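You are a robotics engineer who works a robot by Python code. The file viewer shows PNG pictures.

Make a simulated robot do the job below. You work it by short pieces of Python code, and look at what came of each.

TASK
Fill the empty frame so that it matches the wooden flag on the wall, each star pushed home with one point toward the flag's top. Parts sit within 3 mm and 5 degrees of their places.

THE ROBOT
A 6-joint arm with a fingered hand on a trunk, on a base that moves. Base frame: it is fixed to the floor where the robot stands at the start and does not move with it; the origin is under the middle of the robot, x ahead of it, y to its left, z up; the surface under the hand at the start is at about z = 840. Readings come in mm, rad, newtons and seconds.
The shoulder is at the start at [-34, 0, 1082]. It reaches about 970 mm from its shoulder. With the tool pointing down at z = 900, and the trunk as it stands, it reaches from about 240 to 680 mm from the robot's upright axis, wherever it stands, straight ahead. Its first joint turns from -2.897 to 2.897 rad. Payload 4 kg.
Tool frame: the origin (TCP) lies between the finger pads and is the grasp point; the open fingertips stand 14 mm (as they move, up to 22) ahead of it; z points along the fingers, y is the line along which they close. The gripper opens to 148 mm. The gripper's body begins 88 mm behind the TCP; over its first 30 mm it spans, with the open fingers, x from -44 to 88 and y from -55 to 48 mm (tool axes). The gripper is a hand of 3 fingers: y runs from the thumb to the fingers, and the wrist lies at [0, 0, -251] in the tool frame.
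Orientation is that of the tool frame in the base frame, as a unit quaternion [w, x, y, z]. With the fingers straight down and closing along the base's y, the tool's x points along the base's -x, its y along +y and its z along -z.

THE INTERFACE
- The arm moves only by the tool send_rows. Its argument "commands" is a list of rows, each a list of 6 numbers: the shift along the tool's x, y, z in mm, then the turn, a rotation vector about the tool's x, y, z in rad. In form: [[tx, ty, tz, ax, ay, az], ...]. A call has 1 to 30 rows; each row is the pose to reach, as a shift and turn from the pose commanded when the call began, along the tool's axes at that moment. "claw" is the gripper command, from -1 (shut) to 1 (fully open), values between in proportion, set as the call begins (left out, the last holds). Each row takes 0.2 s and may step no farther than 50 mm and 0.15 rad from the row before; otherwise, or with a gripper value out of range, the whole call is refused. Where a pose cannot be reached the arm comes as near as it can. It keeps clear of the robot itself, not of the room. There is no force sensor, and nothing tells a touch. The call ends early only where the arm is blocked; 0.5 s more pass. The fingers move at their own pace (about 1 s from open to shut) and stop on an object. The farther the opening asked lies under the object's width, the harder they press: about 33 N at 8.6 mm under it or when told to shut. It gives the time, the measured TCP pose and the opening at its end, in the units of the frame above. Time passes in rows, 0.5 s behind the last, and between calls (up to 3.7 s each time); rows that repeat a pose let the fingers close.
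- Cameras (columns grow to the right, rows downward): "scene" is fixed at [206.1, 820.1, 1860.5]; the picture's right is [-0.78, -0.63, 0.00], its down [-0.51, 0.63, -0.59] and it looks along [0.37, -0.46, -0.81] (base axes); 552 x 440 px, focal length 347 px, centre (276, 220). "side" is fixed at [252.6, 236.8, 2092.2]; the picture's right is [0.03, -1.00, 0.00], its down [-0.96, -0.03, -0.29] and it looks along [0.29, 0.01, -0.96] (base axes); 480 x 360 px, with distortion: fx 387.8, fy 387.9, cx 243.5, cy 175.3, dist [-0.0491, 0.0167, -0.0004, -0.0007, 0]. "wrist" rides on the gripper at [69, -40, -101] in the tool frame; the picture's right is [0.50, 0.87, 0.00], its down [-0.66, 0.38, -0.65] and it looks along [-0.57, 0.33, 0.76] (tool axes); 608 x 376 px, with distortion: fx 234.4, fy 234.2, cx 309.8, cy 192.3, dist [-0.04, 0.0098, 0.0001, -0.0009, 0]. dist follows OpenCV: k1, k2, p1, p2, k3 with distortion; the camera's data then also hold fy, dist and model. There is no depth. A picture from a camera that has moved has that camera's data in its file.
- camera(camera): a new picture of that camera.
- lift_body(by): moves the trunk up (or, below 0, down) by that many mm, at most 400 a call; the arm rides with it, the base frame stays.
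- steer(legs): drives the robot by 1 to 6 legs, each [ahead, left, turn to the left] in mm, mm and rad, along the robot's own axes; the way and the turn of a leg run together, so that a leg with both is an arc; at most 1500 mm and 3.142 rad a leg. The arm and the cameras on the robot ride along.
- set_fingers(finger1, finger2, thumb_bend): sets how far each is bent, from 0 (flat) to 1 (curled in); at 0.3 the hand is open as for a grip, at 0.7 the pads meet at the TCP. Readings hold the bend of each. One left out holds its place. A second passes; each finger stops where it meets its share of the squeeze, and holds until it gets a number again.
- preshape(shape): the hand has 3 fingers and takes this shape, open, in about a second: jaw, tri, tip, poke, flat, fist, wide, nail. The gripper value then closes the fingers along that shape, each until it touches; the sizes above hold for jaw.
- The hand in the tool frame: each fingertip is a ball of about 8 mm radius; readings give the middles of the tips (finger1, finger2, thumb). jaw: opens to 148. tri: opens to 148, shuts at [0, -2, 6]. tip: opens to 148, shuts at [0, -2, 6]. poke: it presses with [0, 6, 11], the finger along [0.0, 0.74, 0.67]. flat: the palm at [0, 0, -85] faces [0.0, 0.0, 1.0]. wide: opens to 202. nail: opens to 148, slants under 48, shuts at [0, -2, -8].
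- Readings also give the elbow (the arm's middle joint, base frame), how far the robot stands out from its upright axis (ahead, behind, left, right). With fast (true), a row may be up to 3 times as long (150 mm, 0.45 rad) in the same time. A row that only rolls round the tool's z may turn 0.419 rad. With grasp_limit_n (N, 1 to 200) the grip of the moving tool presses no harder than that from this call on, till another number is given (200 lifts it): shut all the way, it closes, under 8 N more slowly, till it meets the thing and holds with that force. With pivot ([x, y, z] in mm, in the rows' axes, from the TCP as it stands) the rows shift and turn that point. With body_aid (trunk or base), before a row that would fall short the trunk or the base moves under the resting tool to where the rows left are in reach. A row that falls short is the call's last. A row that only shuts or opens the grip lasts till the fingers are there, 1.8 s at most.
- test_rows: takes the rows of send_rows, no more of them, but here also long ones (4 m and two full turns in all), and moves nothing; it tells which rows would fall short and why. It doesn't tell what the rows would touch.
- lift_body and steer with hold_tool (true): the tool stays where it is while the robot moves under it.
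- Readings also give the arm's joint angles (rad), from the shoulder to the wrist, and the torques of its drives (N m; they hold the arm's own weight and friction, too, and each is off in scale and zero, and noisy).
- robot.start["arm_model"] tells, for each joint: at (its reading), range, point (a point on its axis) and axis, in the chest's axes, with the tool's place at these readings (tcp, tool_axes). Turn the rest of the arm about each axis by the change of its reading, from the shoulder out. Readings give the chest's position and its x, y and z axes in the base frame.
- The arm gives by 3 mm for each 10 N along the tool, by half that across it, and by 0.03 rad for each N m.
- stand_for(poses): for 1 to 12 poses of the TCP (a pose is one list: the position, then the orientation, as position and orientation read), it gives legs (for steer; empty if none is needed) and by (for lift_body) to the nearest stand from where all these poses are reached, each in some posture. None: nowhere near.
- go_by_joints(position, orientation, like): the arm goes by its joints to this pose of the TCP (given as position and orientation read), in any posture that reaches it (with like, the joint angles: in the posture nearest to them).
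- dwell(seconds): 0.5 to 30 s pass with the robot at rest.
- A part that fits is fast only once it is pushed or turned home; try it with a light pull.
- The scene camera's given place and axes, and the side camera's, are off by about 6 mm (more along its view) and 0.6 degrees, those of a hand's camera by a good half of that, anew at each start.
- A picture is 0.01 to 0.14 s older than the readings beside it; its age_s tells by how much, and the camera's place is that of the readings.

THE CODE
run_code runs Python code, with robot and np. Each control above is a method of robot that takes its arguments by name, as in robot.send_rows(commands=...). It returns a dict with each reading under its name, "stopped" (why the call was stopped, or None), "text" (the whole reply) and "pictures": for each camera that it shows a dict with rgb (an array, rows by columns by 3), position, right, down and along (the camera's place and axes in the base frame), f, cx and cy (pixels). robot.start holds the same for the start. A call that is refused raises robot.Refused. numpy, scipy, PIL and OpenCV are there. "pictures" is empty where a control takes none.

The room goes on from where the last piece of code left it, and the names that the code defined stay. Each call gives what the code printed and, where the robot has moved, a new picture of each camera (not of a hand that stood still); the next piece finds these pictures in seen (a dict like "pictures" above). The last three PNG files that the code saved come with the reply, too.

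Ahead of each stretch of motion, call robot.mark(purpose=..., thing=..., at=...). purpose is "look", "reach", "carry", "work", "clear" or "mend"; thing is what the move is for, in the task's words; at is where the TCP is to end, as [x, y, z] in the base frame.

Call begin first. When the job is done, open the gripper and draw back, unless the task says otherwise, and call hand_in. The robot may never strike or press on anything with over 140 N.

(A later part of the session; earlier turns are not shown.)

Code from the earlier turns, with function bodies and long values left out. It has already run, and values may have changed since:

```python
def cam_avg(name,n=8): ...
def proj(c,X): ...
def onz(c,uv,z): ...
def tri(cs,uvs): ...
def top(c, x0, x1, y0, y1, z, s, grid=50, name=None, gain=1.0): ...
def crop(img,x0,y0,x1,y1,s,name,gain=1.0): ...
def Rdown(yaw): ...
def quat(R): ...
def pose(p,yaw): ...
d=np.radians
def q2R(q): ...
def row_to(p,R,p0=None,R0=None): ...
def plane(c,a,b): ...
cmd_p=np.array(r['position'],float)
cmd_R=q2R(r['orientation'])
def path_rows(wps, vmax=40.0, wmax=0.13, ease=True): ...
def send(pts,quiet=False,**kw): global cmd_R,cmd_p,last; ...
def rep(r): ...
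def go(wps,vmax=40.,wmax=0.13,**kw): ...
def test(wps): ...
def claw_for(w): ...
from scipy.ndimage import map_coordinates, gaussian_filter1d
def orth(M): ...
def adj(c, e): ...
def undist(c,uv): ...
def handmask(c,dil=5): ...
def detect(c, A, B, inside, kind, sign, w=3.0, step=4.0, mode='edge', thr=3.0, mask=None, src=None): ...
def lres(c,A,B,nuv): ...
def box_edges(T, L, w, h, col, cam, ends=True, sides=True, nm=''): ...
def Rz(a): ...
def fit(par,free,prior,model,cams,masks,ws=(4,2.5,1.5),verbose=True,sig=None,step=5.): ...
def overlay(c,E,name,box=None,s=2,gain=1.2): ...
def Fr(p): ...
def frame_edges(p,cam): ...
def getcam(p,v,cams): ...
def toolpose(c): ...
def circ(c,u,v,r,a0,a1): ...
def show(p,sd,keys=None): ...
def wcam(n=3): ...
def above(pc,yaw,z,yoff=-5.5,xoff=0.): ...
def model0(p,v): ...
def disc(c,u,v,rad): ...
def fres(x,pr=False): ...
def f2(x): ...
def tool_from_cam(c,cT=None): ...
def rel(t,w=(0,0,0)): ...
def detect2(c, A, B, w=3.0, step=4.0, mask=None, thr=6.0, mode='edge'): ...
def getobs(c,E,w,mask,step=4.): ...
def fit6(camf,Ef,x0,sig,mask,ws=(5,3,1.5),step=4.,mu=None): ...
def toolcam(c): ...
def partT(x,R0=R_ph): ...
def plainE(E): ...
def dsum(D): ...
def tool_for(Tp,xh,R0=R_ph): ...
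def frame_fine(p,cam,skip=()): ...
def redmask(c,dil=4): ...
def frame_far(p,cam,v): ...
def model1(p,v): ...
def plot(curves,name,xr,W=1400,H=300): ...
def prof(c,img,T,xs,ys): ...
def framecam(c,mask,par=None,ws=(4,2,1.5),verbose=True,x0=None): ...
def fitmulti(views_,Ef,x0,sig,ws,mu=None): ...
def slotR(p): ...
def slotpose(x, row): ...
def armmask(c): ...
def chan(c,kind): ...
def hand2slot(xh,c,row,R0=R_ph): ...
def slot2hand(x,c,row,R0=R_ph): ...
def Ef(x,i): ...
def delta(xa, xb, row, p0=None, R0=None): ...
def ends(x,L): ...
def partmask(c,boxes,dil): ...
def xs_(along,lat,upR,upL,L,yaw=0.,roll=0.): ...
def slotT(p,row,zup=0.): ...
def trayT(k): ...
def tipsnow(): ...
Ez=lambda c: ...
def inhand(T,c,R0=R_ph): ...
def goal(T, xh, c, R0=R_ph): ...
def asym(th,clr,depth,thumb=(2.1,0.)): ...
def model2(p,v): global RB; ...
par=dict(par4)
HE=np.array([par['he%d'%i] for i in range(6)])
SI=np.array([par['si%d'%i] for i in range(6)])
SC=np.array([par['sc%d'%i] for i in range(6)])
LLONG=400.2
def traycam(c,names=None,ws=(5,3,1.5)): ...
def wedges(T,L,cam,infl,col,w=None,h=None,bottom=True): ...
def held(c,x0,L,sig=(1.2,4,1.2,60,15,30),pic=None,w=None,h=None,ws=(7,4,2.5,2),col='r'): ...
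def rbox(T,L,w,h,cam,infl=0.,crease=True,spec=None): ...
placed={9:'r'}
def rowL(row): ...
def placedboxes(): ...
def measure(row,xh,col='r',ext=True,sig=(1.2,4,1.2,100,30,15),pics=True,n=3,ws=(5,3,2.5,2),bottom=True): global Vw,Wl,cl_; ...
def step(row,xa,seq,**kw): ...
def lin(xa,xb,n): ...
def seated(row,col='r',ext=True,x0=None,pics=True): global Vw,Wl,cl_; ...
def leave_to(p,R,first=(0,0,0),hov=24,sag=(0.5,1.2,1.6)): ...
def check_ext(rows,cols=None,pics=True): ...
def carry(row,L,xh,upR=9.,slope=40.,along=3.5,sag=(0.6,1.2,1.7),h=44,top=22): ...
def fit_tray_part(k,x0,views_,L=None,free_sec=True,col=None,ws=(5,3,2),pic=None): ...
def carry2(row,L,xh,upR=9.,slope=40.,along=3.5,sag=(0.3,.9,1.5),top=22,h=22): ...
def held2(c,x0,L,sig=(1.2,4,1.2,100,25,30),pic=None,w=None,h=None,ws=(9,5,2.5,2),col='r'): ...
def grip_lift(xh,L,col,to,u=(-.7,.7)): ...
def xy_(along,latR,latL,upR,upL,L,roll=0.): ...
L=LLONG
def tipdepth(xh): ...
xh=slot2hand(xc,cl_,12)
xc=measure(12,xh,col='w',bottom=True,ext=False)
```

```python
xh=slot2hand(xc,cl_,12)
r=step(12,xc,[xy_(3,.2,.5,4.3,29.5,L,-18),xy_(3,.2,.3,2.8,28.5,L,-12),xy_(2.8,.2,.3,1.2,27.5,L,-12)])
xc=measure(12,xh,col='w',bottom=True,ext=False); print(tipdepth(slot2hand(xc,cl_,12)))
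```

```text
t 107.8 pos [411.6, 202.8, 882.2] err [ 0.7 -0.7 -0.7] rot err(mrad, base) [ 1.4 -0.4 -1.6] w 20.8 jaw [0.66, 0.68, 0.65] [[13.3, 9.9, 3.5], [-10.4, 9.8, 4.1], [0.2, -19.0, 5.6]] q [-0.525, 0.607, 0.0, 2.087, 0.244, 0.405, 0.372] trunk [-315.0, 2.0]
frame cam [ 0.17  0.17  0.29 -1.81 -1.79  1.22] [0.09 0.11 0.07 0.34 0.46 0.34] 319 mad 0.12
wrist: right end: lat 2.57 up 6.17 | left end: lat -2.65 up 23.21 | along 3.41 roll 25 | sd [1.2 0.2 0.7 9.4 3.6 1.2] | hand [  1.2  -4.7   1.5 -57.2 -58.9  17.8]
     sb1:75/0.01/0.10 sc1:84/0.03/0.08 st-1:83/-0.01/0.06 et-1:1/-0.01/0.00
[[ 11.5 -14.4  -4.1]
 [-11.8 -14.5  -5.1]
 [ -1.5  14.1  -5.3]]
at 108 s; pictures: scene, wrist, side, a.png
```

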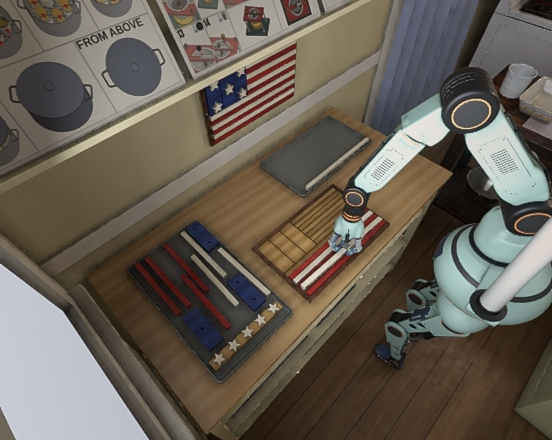

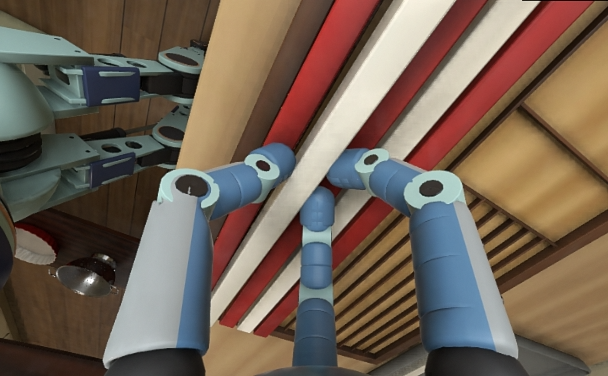

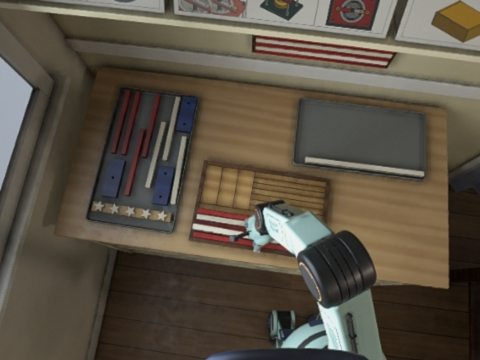

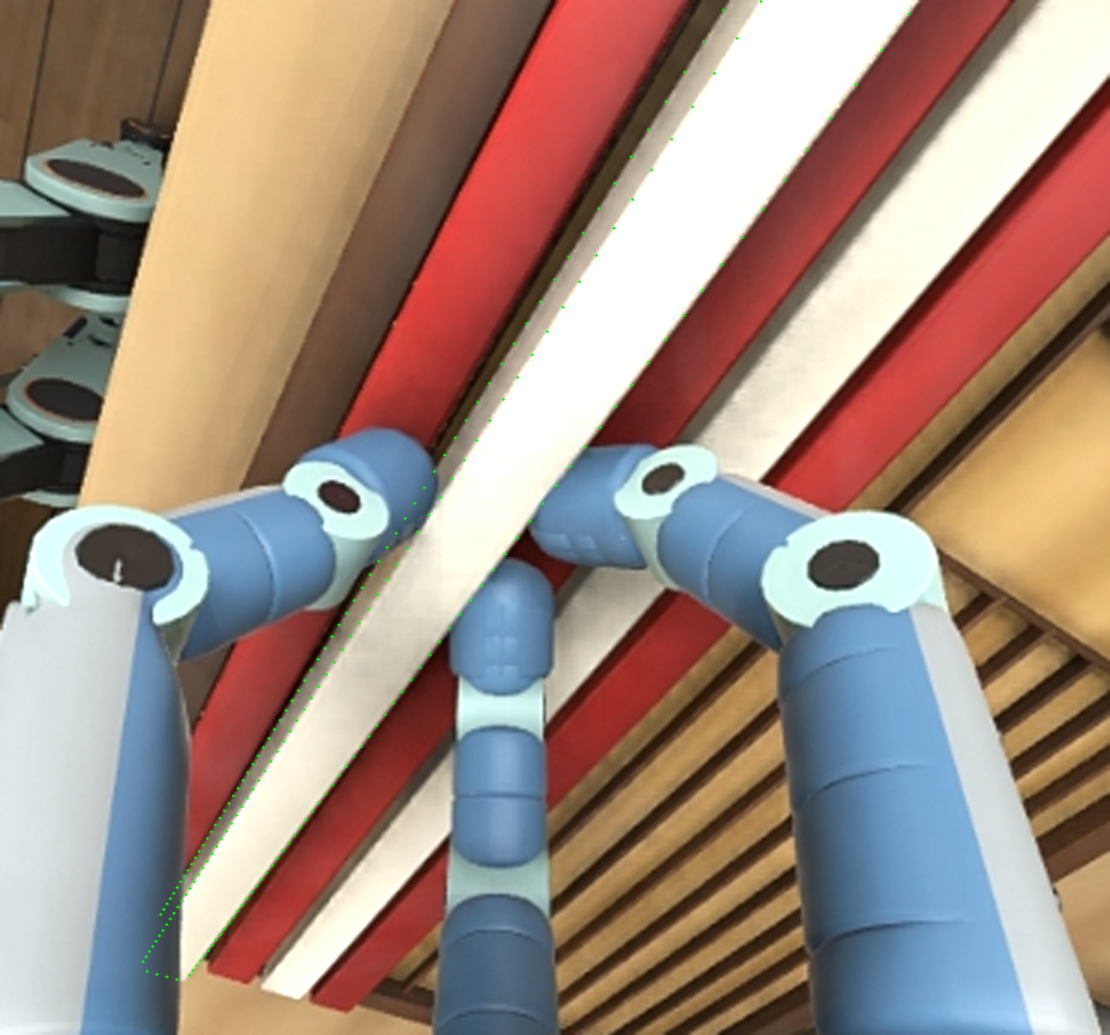

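```python
xh=slot2hand(xc,cl_,12)
xa=xc.copy(); xa[1]=0.1; xa[3]=-12; xa[5]=0.   # as it stands when the fingers are fully in
r=step(12,xa,[xy_(3,.2,.2,6,26,L,-12),xy_(3,.2,.2,6,27,L,-12)],claw=claw_for(15),grasp_limit_n=18)
xc=measure(12,xh,col='w',bottom=True,ext=False); print(tipdepth(slot2hand(xc,cl_,12)))
```

```text
t 108.6 pos [410.1, 202.7, 884.4] err [-0.6 -0.4 -0.3] rot err(mrad, base) [ 1.5 -1.2 -0.8] w 19.5 jaw [0.71, 0.71, 0.65] [[5.8, 8.9, 1.0], [-4.3, 9.2, 1.9], [0.2, -17.5, 5.5]] q [-0.518, 0.6, 0.0, 2.098, 0.276, 0.398, 0.335] trunk [-315.0, 2.0]
frame cam [ 1.68  0.04  1.36 -1.3  -1.7   0.69] [0.1  0.12 0.08 0.36 0.5  0.35] 295 mad 0.12
wrist: right end: lat -2.08 up 4.90 | left end: lat 3.39 up 28.87 | along 2.61 roll -9 | sd [1.1 0.2 0.7 9.5 3.5 1.1] | hand [  1.3  -4.4   0.8 -90.  -54.9 -10. ]
     sb1:76/-0.01/0.04 sc1:82/-0.04/0.14 st-1:82/0.02/0.04 et-1:2/0.01/0.06
[[  3.4 -13.2  -1.8]
 [ -6.8 -13.3  -4.2]
 [ -1.7  13.4  -5.2]]
at 109 s; pictures: scene, wrist, side, a.png
```

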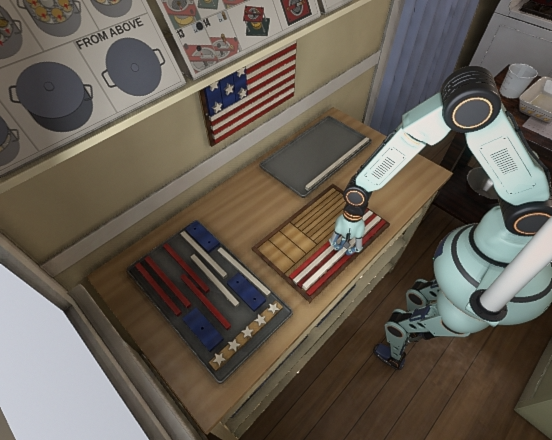

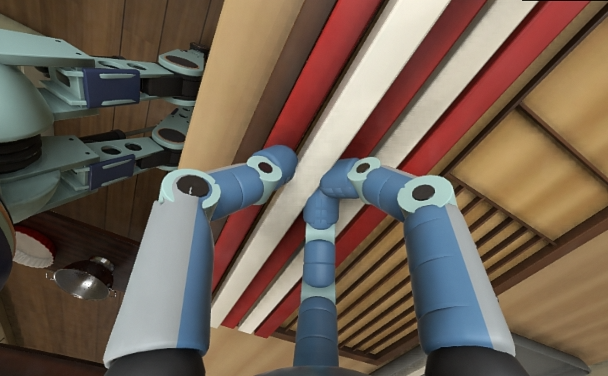

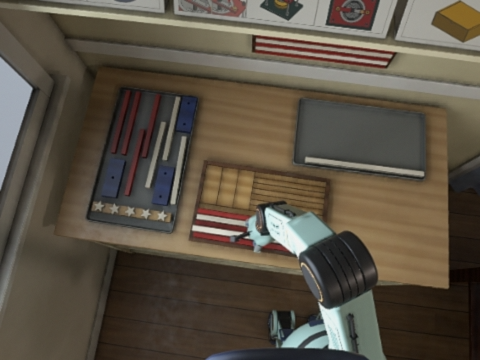

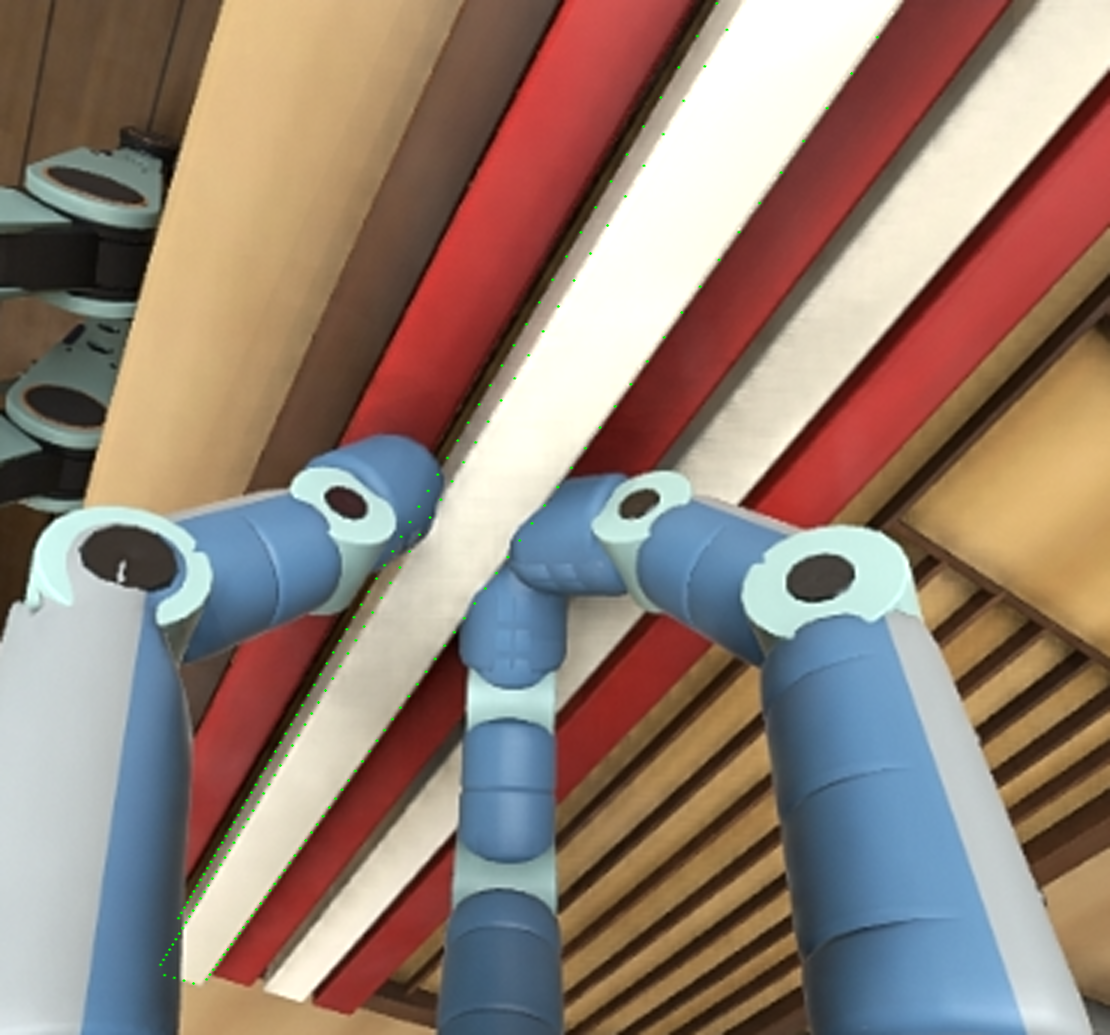

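```python
xh=slot2hand(xc,cl_,12)
r=step(12,xc,[xy_(3,-.8,1.5,5.4,29,L,-5),xy_(3,.2,.2,5.2,29,L,0)])
xc=measure(12,xh,col='w',bottom=True,ext=False,pics=False); print(tipdepth(slot2hand(xc,cl_,12)))
```

```text
t 109.5 pos [411.3, 202.8, 882.8] err [ 0.1 -0.6 -2.1] rot err(mrad, base) [-4.7 -1.2  3.3] w 18.4 jaw [0.71, 0.71, 0.65] [[5.8, 9.6, 1.8], [-5.7, 9.1, 2.5], [0.2, -17.5, 5.5]] q [-0.518, 0.606, 0.0, 2.087, 0.264, 0.412, 0.358] trunk [-315.0, 2.0]
frame cam [-0.27  0.14 -0.33 -3.05  1.7   1.87] [0.09 0.11 0.07 0.35 0.47 0.34] 297 mad 0.12
wrist: right end: lat 0.25 up 7.18 | left end: lat -1.22 up 26.38 | along 2.93 roll -5 | sd [1.1 0.2 0.7 9.5 3.6 1.1] | hand [  1.4  -4.6   0.9 -92.3 -60.2  -2.3]
     sb1:76/0.00/0.08 sc1:82/-0.02/0.12 st-1:83/0.01/0.06 et-1:1/0.02/0.00
[[  4.3 -13.8  -2.8]
 [ -8.  -13.4  -4.2]
 [ -1.4  12.7  -5.5]]
at 109 s; pictures: scene, wrist, side
```

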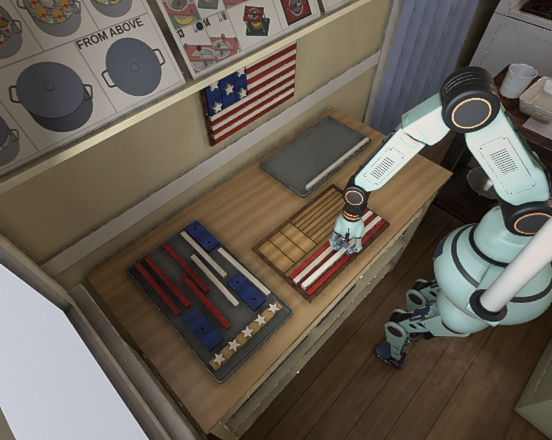

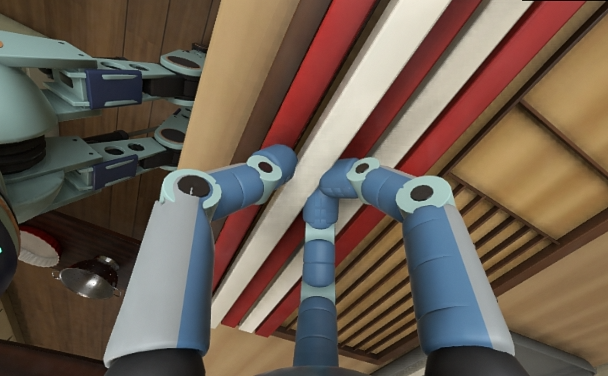

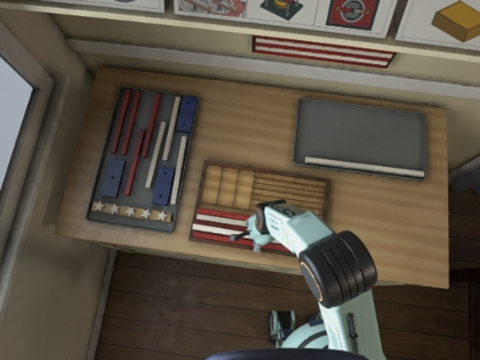

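```python
xh=slot2hand(xc,cl_,12)
r=step(12,xc,[xy_(3,.25,-.5,4.5,27.5,L,-3),xy_(3,.25,0.1,1.2,27.5,L,0)])
xc=measure(12,xh,col='w',bottom=True); print(tipdepth(slot2hand(xc,cl_,12)))
```

```text
t 110.3 pos [411.0, 202.8, 882.3] err [ 0.4 -0.7 -0.2] rot err(mrad, base) [-2.6  3.7 -1.9] w 17.6 jaw [0.7, 0.7, 0.65] [[6.7, 8.8, 2.1], [-6.6, 9.3, 3.1], [0.2, -17.5, 5.5]] q [-0.506, 0.611, 0.0, 2.091, 0.325, 0.41, 0.288] trunk [-315.0, 2.0]
frame cam [ 0.73 -1.32 -0.6  -2.77 -1.8   2.03] [0.1  0.14 0.08 0.45 0.57 0.41] 309 mad 0.12
wrist: right end: lat 1.08 up 3.83 | left end: lat -0.07 up 25.17 | along 4.55 roll 5 | sd [1.1 0.2 0.7 9.6 3.7 1.1] | hand [  1.5  -4.5   1.2 -93.9 -73.9  -4.6]
     sb1:76/0.02/0.08 sc1:83/-0.02/0.10 st-1:83/0.01/0.06 et-1:1/0.02/0.00
all:   right end: lat 0.99 up 3.00 | left end: lat 0.24 up 26.95 | along 2.56 roll 6 [-0.1 -0.   0. ]
[[  4.8 -13.3  -3.1]
 [ -8.4 -12.9  -4.4]
 [ -1.6  13.1  -4.8]]
at 110 s; pictures: scene, wrist, side, a.png
```

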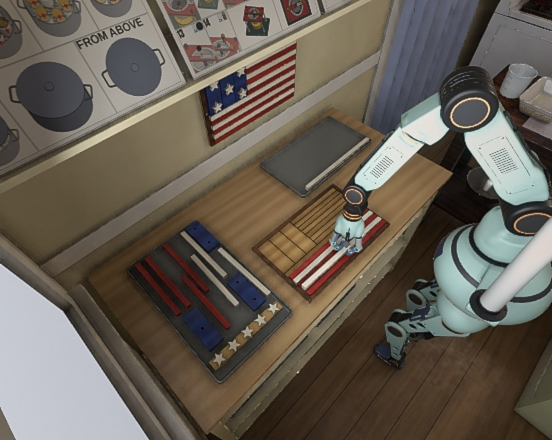

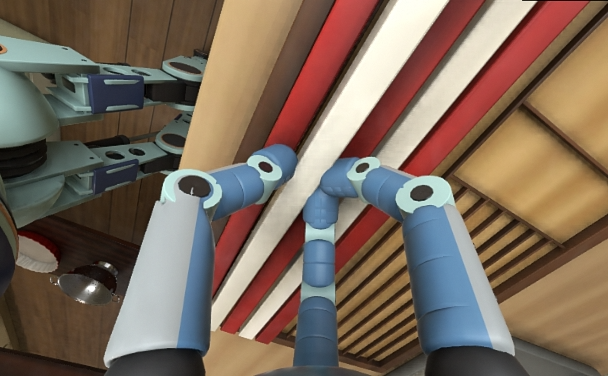

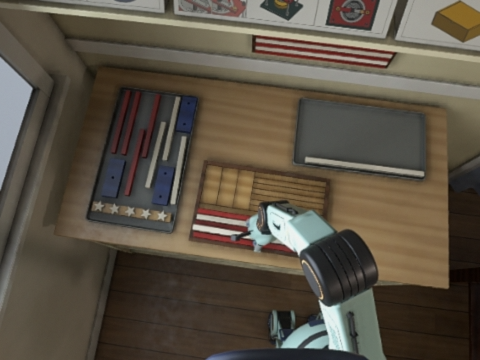

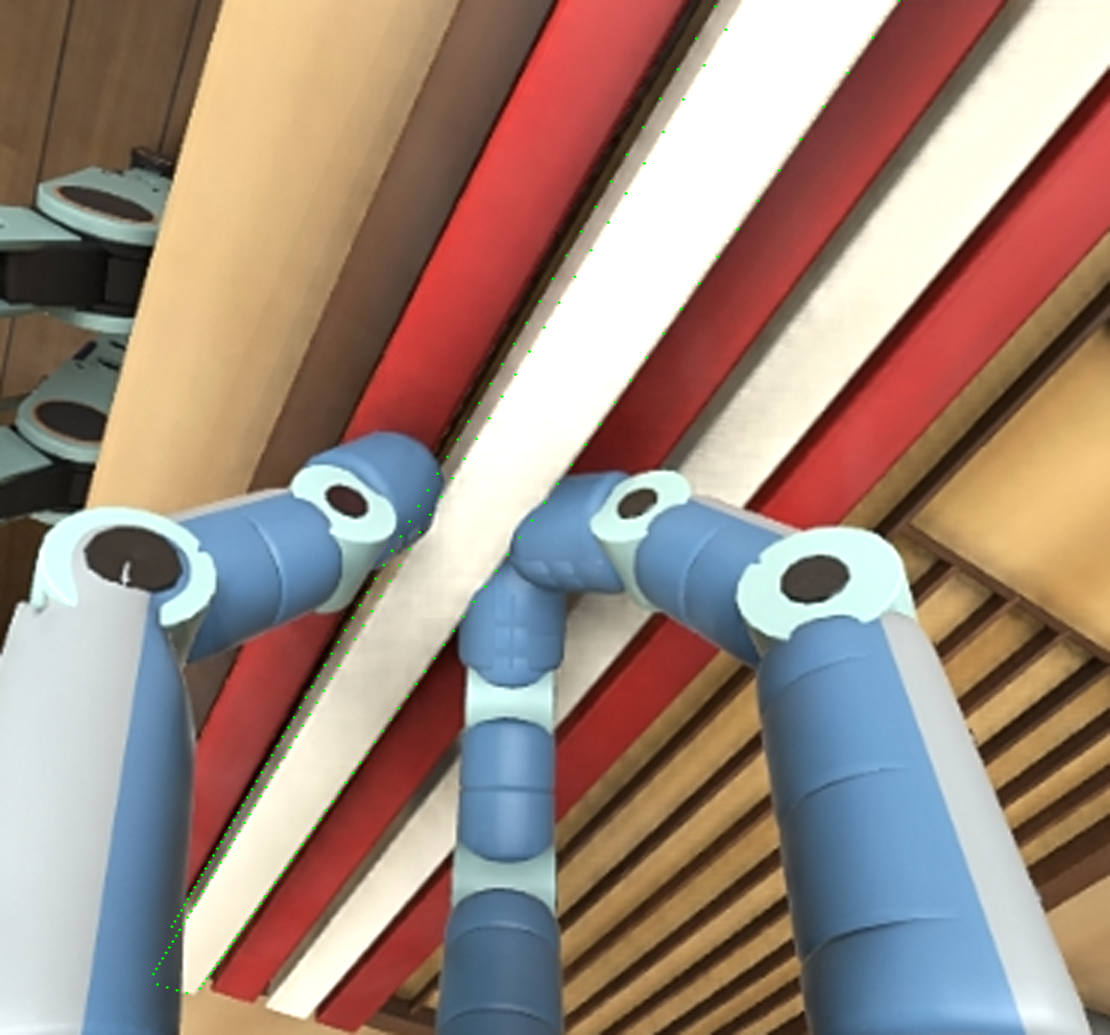

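```python
xa=xc.copy(); xa[0]=3.0; xa[2]+=.3; xa[4]-=3; xh=slot2hand(xa,cl_,12)
r=step(12,xa,[xy_(2.2,.2,.1,2.5,26.5,L,3),xy_(1.2,-.1,0.1,1.0,26.5,L,0)])
xc=measure(12,xh,col='w',bottom=True); print(tipdepth(slot2hand(xc,cl_,12)))
```

```text
t 111.0 pos [410.3, 200.9, 882.2] err [-0.6 -0.7  0.8] rot err(mrad, base) [-3.9  6.3 -4. ] w 17.7 jaw [0.7, 0.7, 0.65] [[6.7, 8.8, 2.1], [-6.6, 9.3, 3.1], [0.2, -17.5, 5.5]] q [-0.501, 0.607, 0.0, 2.098, 0.342, 0.401, 0.265] trunk [-315.0, 2.0]
frame cam [ 0.55 -0.61  0.74 -1.64 -0.74  1.54] [0.09 0.11 0.07 0.34 0.46 0.33] 313 mad 0.12
wrist: right end: lat 0.57 up 2.85 | left end: lat -0.43 up 25.82 | along 0.04 roll 1 | sd [1.1 0.2 0.7 9.6 3.7 1.1] | hand [  0.2  -4.5   1.3 -94.7 -76.3  -3.8]
     sb1:75/0.01/0.10 sc1:83/-0.02/0.09 st-1:84/0.02/0.10 et-1:1/0.04/0.00
all:   right end: lat 0.70 up 3.43 | left end: lat -0.16 up 27.35 | along 1.33 roll 1 [-0.1  0.   0.1]
[[  5.9 -13.   -2. ]
 [ -6.3 -13.4  -4.3]
 [ -0.5  13.5  -4.5]]
at 111 s; pictures: scene, wrist, side, a.png
```

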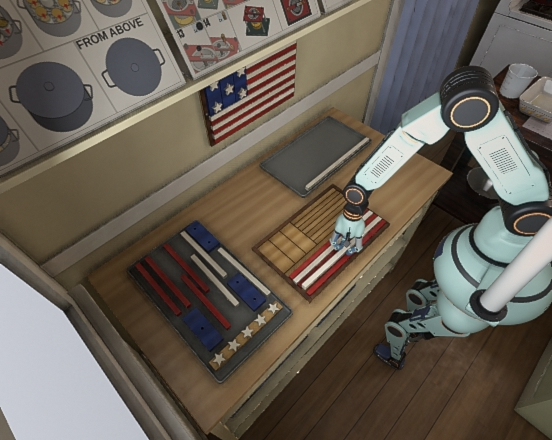

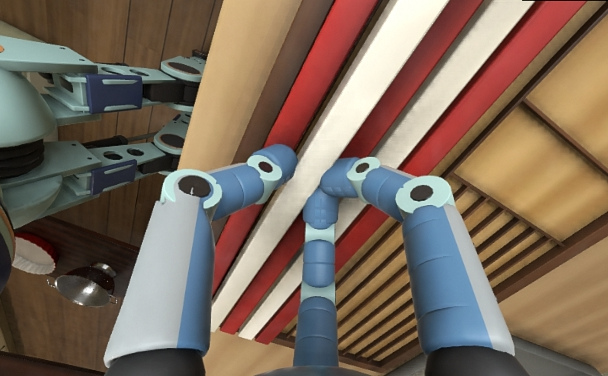

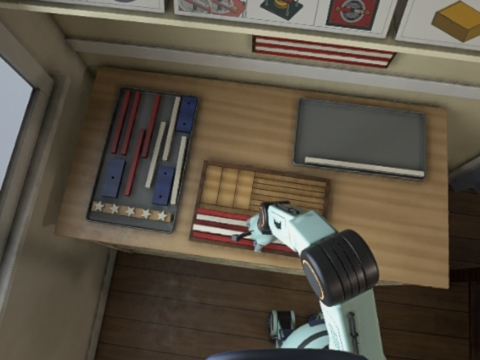

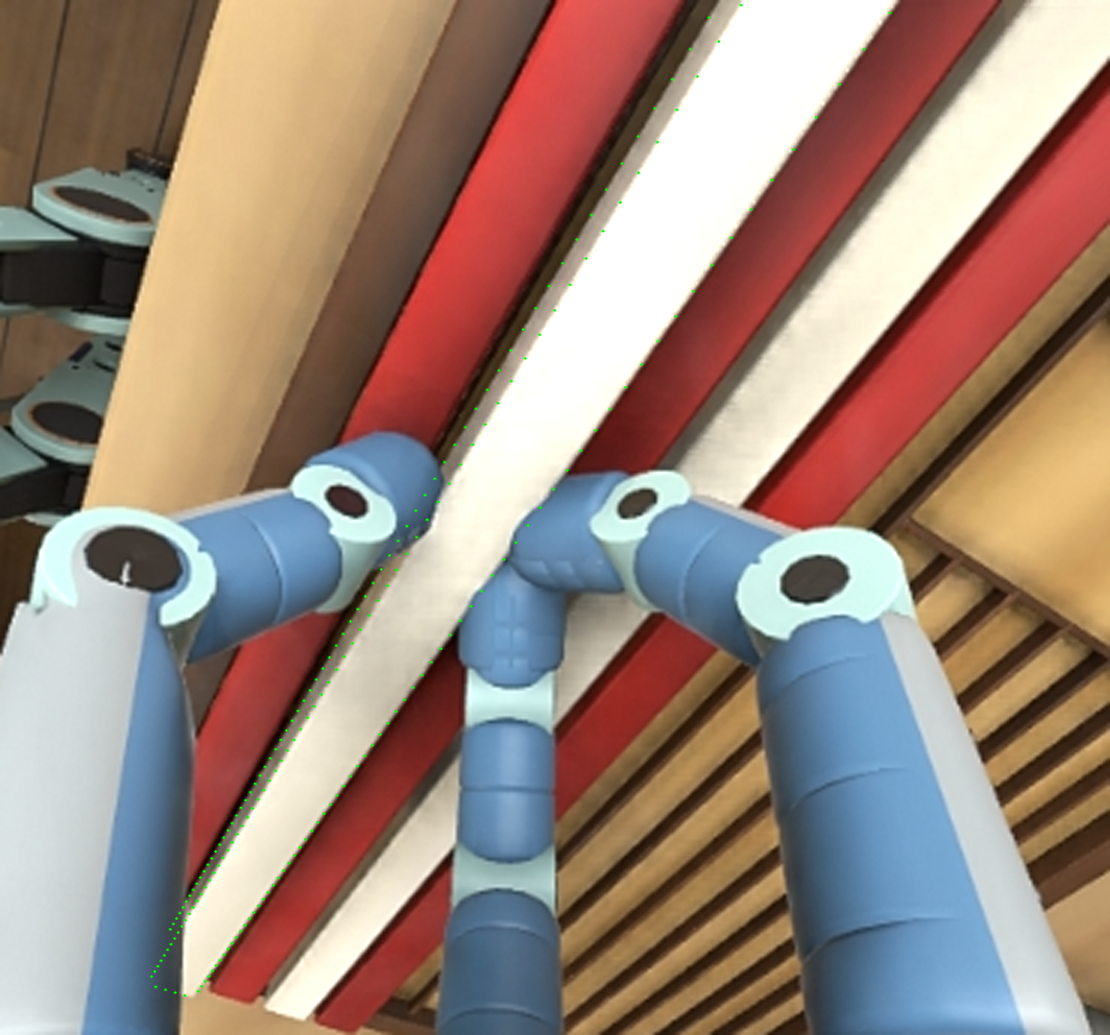

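```python
xa=xc.copy(); xa[0]=1.0; xa[2]+=.5; xh=slot2hand(xa,cl_,12)
r=step(12,xa,[xy_(1,-.2,.3,2.6,27.5,L,0),xy_(.6,-.2,0.3,0.3,28.5,L,0)])
xc=measure(12,xh,col='w',bottom=True); print(tipdepth(slot2hand(xc,cl_,12)))
```

```text
t 111.6 pos [410.3, 200.8, 882.2] err [-0.5 -0.4  1.2] rot err(mrad, base) [-4.1  3.9 -2.9] w 17.7 jaw [0.7, 0.7, 0.65] [[6.7, 8.8, 2.1], [-6.6, 9.3, 3.1], [0.2, -17.5, 5.5]] q [-0.497, 0.606, 0.0, 2.105, 0.367, 0.391, 0.232] trunk [-315.0, 2.0]
frame cam [ 0.95 -1.59 -0.04 -2.36 -2.1   0.66] [0.11 0.14 0.08 0.46 0.58 0.41] 326 mad 0.13
wrist: right end: lat 0.07 up 0.93 | left end: lat 0.21 up 28.09 | along 3.10 roll -3 | sd [1.1 0.2 0.7 9.6 3.7 1.1] | hand [  1.4  -4.5   1.3 -94.2 -74.9  -1. ]
     sb1:74/0.01/0.07 sc1:82/-0.00/0.13 st-1:83/0.02/0.07 et-1:1/0.03/0.00
all:   right end: lat -0.07 up 0.31 | left end: lat 0.59 up 29.72 | along 1.50 roll -3 [-0.1  0.1  0. ]
[[  5.1 -13.   -2.8]
 [ -8.2 -13.5  -4.8]
 [ -1.3  13.5  -4.2]]
at 112 s; pictures: scene, wrist, side, a.png
```

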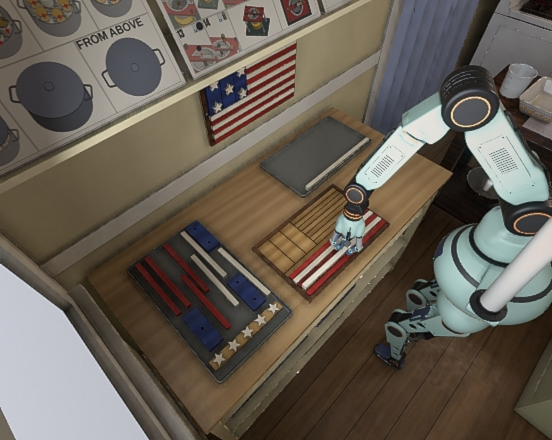

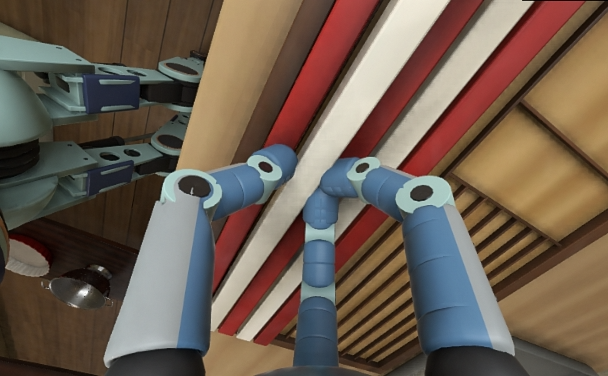

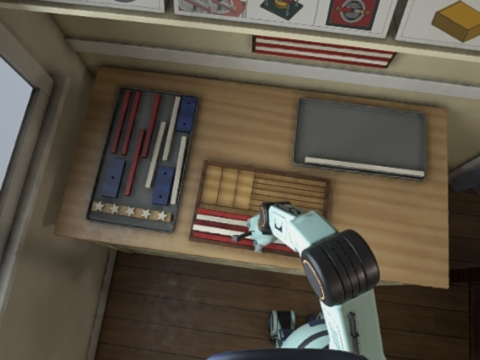

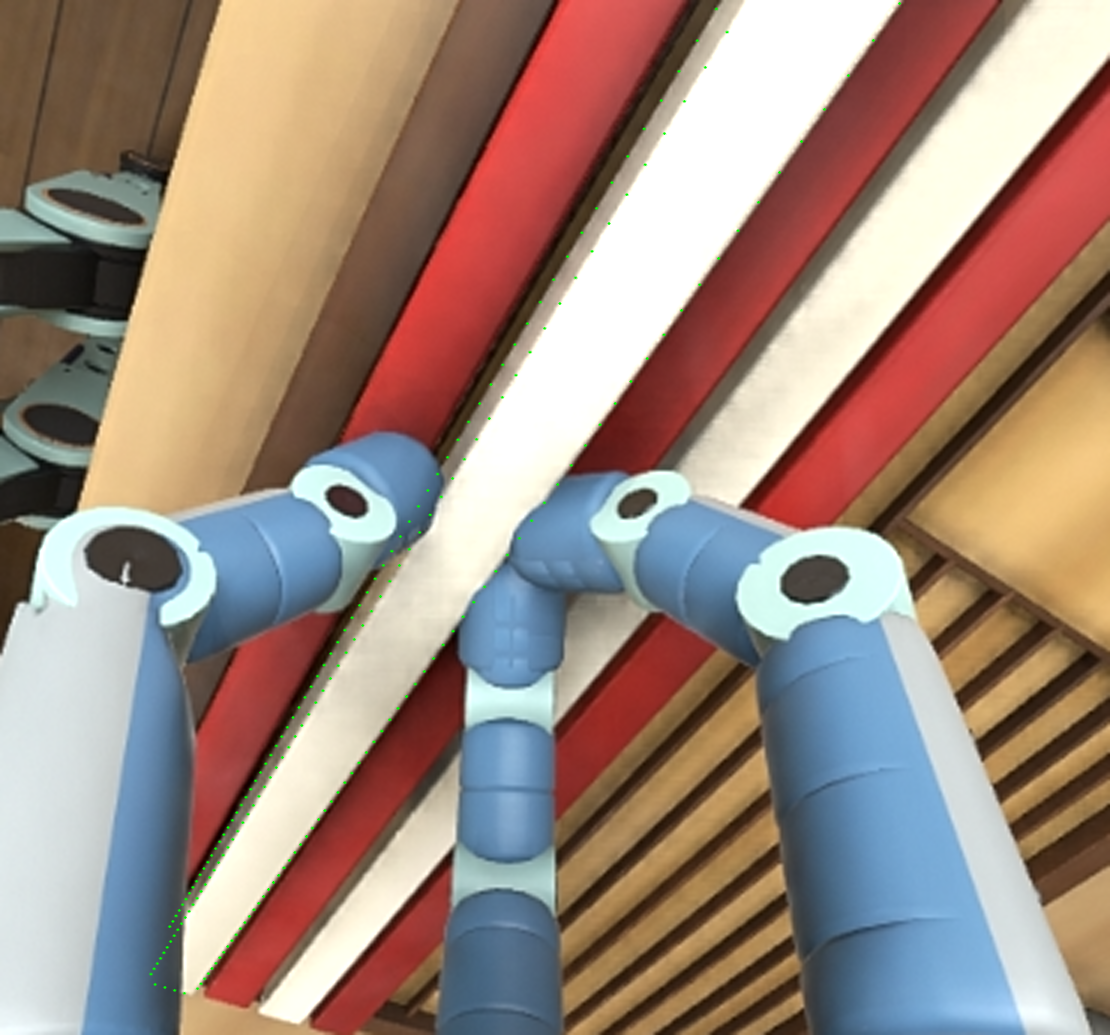

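```python
xa=xc.copy(); xa[0]=1.6; xh=slot2hand(xa,cl_,12)
xb=xa.copy(); xb[2]+=2.0; xb[0]=0.6; xb2=xb.copy(); xb2[0]=-1.5
r=step(12,xa,[xb,xb2])
xc=measure(12,xh,col='w',bottom=True,pics=False)
```

```text
t 112.3 pos [409.8, 197.7, 881.7] err [-0.6 -0.5 -1.3] rot err(mrad, base) [-5.6 -0.3 -1.9] w 17.5 jaw [0.7, 0.7, 0.65] [[6.7, 8.8, 2.1], [-6.6, 9.3, 3.1], [0.2, -17.5, 5.5]] q [-0.494, 0.6, 0.0, 2.112, 0.37, 0.386, 0.225] trunk [-315.0, 2.0]
frame cam [ 0.87 -0.89  0.22 -3.14 -1.97 -1.4 ] [0.1  0.14 0.08 0.46 0.57 0.41] 314 mad 0.13
wrist: right end: lat 0.71 up 0.47 | left end: lat 0.39 up 28.59 | along -0.50 roll -8 | sd [1.1 0.2 0.7 9.6 3.6 1.1] | hand [  0.2  -4.5   1.3 -96.9 -73.   -1. ]
     sb1:75/0.02/0.08 sc1:82/-0.03/0.12 st-1:84/0.02/0.08 et-1:1/0.04/0.00
all:   right end: lat 0.75 up 0.42 | left end: lat 0.73 up 30.49 | along -0.80 roll -9 [-0.1 -0.1  0.1]
at 112 s; pictures: scene, wrist, side
```

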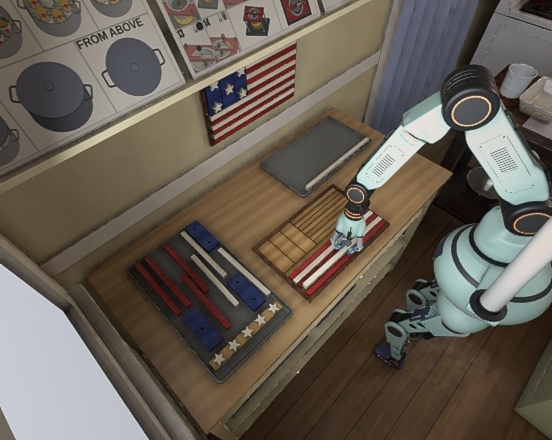

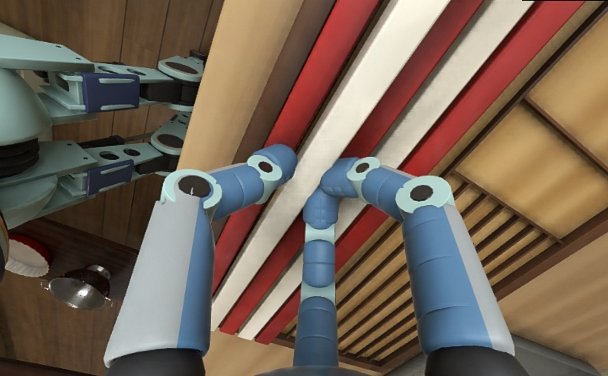

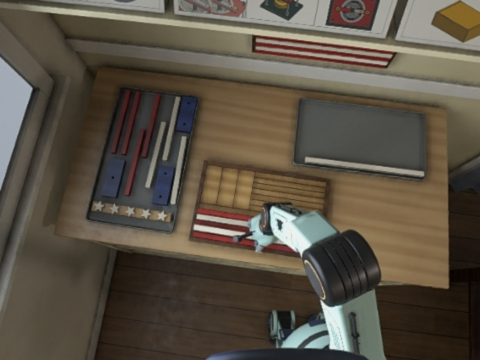

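```python
robot.mark(purpose='clear',thing='long white stripe',at=[float(v) for v in cmd_p+[0,0,3]])
p0=cmd_p.copy()
r=send([(p0+[0,0,.3],cmd_R),(p0+[0,0,1.5],cmd_R),(p0+[0,0,3],cmd_R)],claw=claw_for(32))
xc=seated(12,col='w')
```

```text
t 113.9 pos [410.2, 199.1, 886.0] err [-0.2  0.9  0. ] rot err(mrad, base) [ 0.2 -0.8  0.7] w 32.8 jaw [0.62, 0.61, 0.61] [[20.1, 11.9, 5.8], [-21.8, 10.6, 4.8], [0.7, -23.9, 6.0]] q [-0.49, 0.592, 0.0, 2.114, 0.375, 0.393, 0.213] trunk [-315.0, 2.0]
frame cam [ 0.96  0.53  0.91 -1.57 -1.42  0.35] [0.09 0.12 0.08 0.36 0.48 0.34] 342 mad 0.13
wrist: right end: lat -0.11 up -0.59 | left end: lat 0.08 up -1.23 | along -0.01 roll 5 | sd [ 0.6  0.2  1.  27.   5.   1.4]
     sc1:90/0.04/0.10 st-1:93/-0.01/0.04 et-1:2/-0.00/0.04
all:   right end: lat 0.26 up -0.32 | left end: lat 0.73 up 2.49 | along 0.56 roll -105 [-0.2 -0.6  0.2]
at 114 s; pictures: scene, wrist, side, a.png
```

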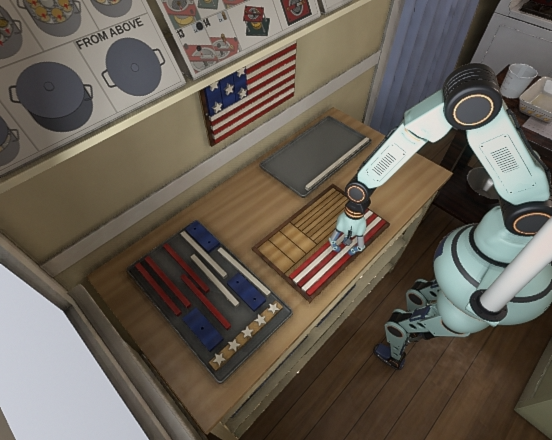

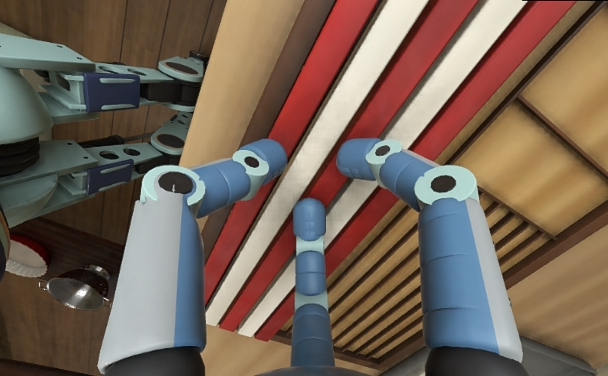

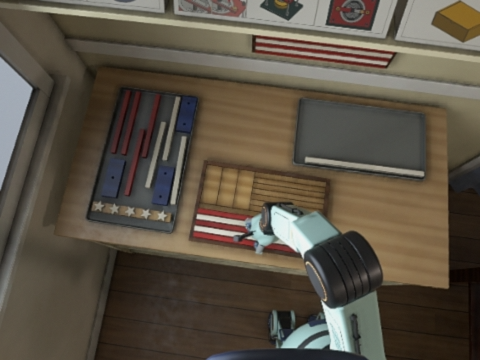

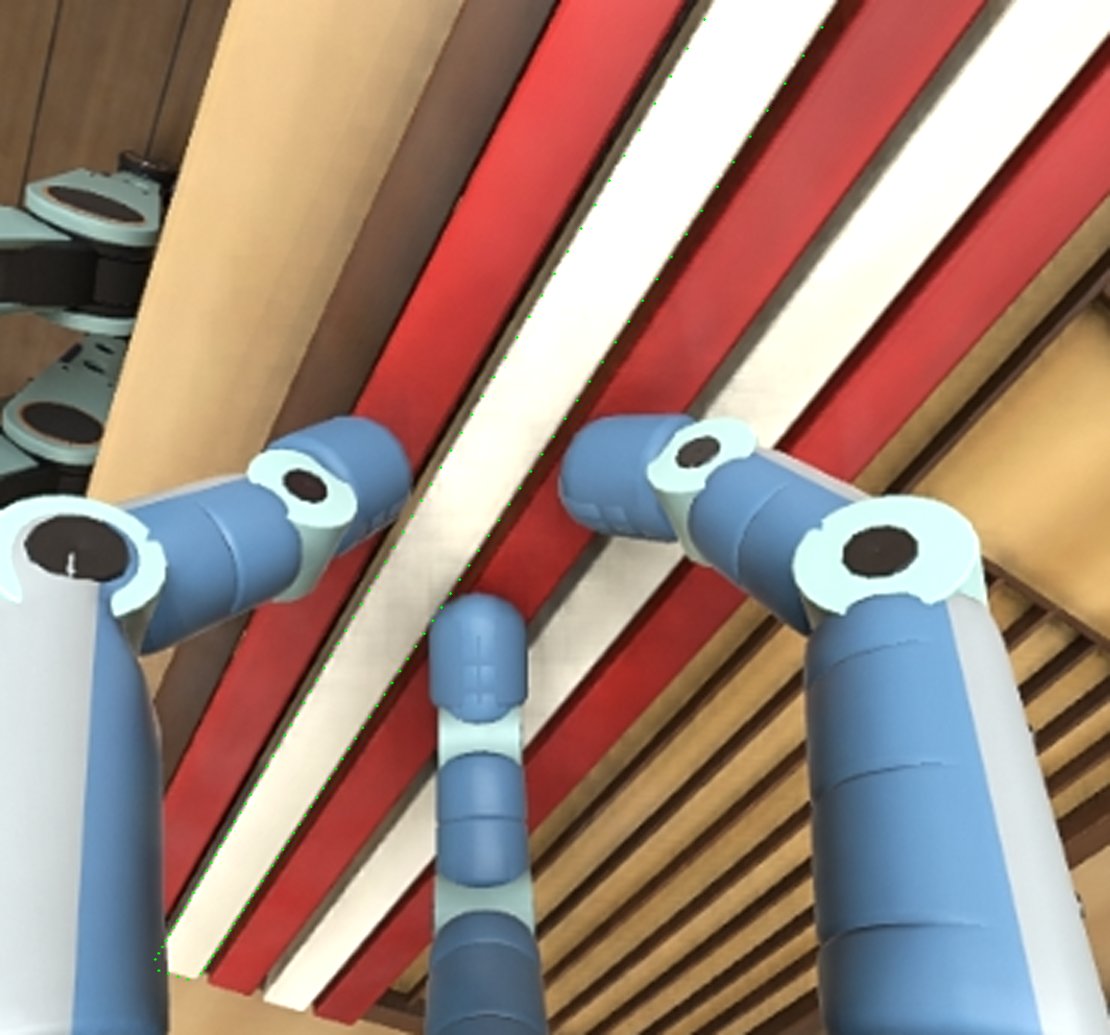

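```python
placed[12]='w'
T=trayT('W3'); xh0=[0,-6.3,8,0,0,0]
p,R=tool_for(T,xh0)
robot.mark(purpose='reach',thing='long white stripe',at=[float(v) for v in p+[0,0,-6]])
wps=leave_to(p,R,hov=12); wps[1]=(wps[1][0]-[0,0,6],)+wps[1][1:]; wps[2]=(wps[2][0]-[0,0,14],)+wps[2][1:]
r=go(wps[1:])
Wl=wcam(3); c=traycam(Wl); print(inhand(T,c).round(1))
x=fit_tray_part('W3',[par['W3x'],par['W3y'],d(par['W3a'])*1e3],[(adj(Wl,HE),handmask(Wl,2),1,4,.3)],free_sec=False,ws=(5,3,2))
a=top(c,610,700,-260,-40,852,5,grid=10,name='a.png',gain=1.8)
S,C=cam_avg('side',6),cam_avg('scene',6); S1,C1=adj(S,SI),adj(C,SC)
# profiles across the rim, in three cameras
pc,Rs=T; n_=Rs[:,1]
import matplotlib; matplotlib.use('Agg')
```

```text
t 116.9 pos [663.5, -153.4, 880.4] err [ 0.2  0.5 -1.3] rot err(mrad, base) [ 1.3 -1.5 -2.3] w 32.2 jaw [0.62, 0.61, 0.61] [[20.1, 11.9, 5.8], [-20.5, 11.7, 5.7], [0.7, -23.9, 6.0]] q [0.168, 0.956, 0.0, 1.255, 0.016, 0.86, -0.119] trunk [-315.0, 2.0]
tray cam [ 0.5  -0.39 -0.07  2.36  2.08 -1.21] [0.52 0.63 0.66 1.79 2.17 1.64] 102 mad 0.07
[-0.1 -8.5 21.  -0.8 -3.1 -2. ]
W3 [  655.88  -157.66 -1672.12     0.       0.       0.  ] [0.07 0.56 0.69 0.01 0.01 0.3 ] ['st1:88/-0.06/0.08 sb-1:66/0.01/0.06 sc-1:73/0.14/0.21 et1:3/0.01/0.08']
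Traceback (most recent call last):
  File "code99", line 13, in <module>
    import matplotlib; matplotlib.use('Agg')
    ^^^^^^^^^^^^^^^^^
ModuleNotFoundError: No module named 'matplotlib'
at 117 s; pictures: scene, wrist, side, a.png
```

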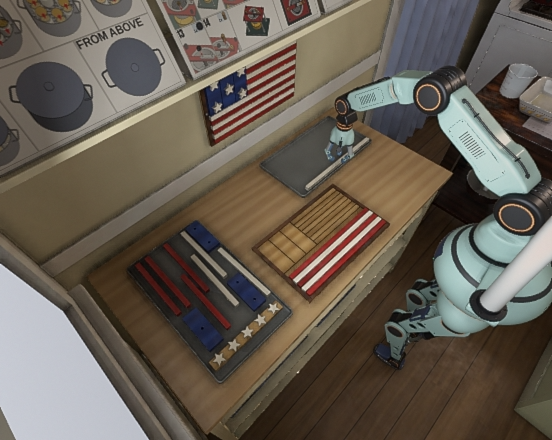

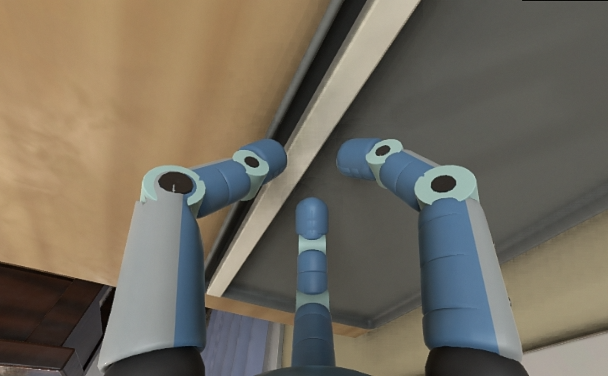

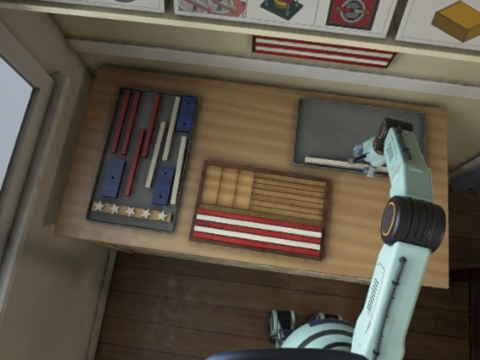

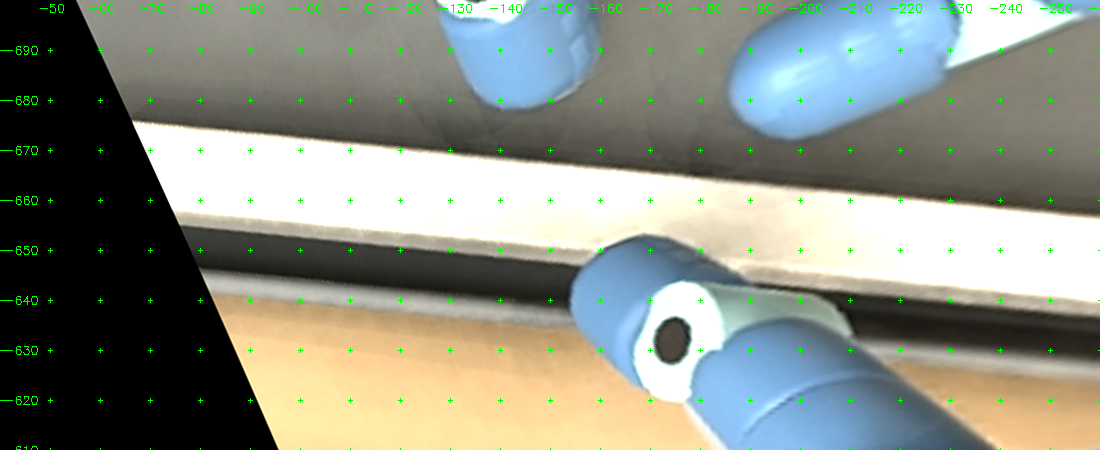

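```python
pc,Rs=trayT('W3'); ux,uy=Rs[:,0],Rs[:,1]   # uy toward robot?
print(ux,uy)
def lineprof(cam,a0,a1,z,ss):
    out=[]
    for s in ss:
        X=np.array([pc[0],pc[1],z])+np.linspace(a0,a1,40)[:,None]*ux+s*uy
        uv=proj(cam,X); out.append(np.mean([map_coordinates(np.asarray(cam['rgb'],float)[...,k],[uv[:,1],uv[:,0]],order=3).mean() for k in (2,)]))
    return np.array(out)
ss=np.arange(8,34,.5)
for nm,cam,(a0,a1) in (('wrist',c,(20,65)),('side',S1,(90,180)),('scene',C1,(90,180)),('scene',C1,(20,65))):
    pr=lineprof(cam,a0,a1,860,ss); q=(cam['position']-pc); print(nm,'slope',round((q@uy-20)/q[2],3),np.round(pr).astype(int).tolist())
crop(Wl['rgb'],190,230,400,376,5,'a.png',2.0)
```

```text
[0.09940828 0.99504673 0.        ] [-0.99504673  0.09940828  0.        ]
wrist slope 0.094 [115, 92, 88, 87, 91, 78, 32, 31, 32, 31, 30, 29, 28, 27, 25, 22, 20, 18, 16, 14, 13, 32, 51, 73, 86, 96, 102, 101, 96, 85, 71, 66, 63, 63, 65, 67, 69, 71, 75, 76, 77, 77, 78, 79, 79, 81, 82, 83, 84, 82, 82, 83]
side slope 0.34 [126, 121, 115, 110, 104, 99, 94, 89, 83, 78, 72, 66, 59, 53, 47, 41, 37, 33, 31, 30, 31, 33, 36, 41, 46, 51, 57, 61, 66, 69, 71, 71, 71, 70, 68, 65, 63, 61, 59, 58, 57, 57, 57, 58, 59, 59, 60, 61, 62, 63, 63, 63]
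scene slope 0.521 [128, 121, 113, 105, 99, 93, 88, 85, 83, 82, 82, 83, 83, 82, 81, 78, 74, 70, 65, 59, 55, 51, 48, 48, 49, 51, 55, 59, 64, 68, 72, 75, 76, 76, 74, 71, 68, 64, 60, 56, 53, 50, 49, 48, 48, 49, 50, 51, 53, 55, 57, 59]
scene slope 0.521 [113, 107, 100, 94, 89, 84, 81, 78, 77, 76, 76, 76, 76, 75, 74, 71, 68, 64, 59, 55, 51, 47, 45, 44, 44, 46, 49, 52, 56, 60, 64, 66, 67, 67, 65, 63, 60, 56, 52, 48, 45, 43, 42, 41, 42, 43, 45, 47, 49, 51, 54, 56]
at 117 s; pictures: a.png
```

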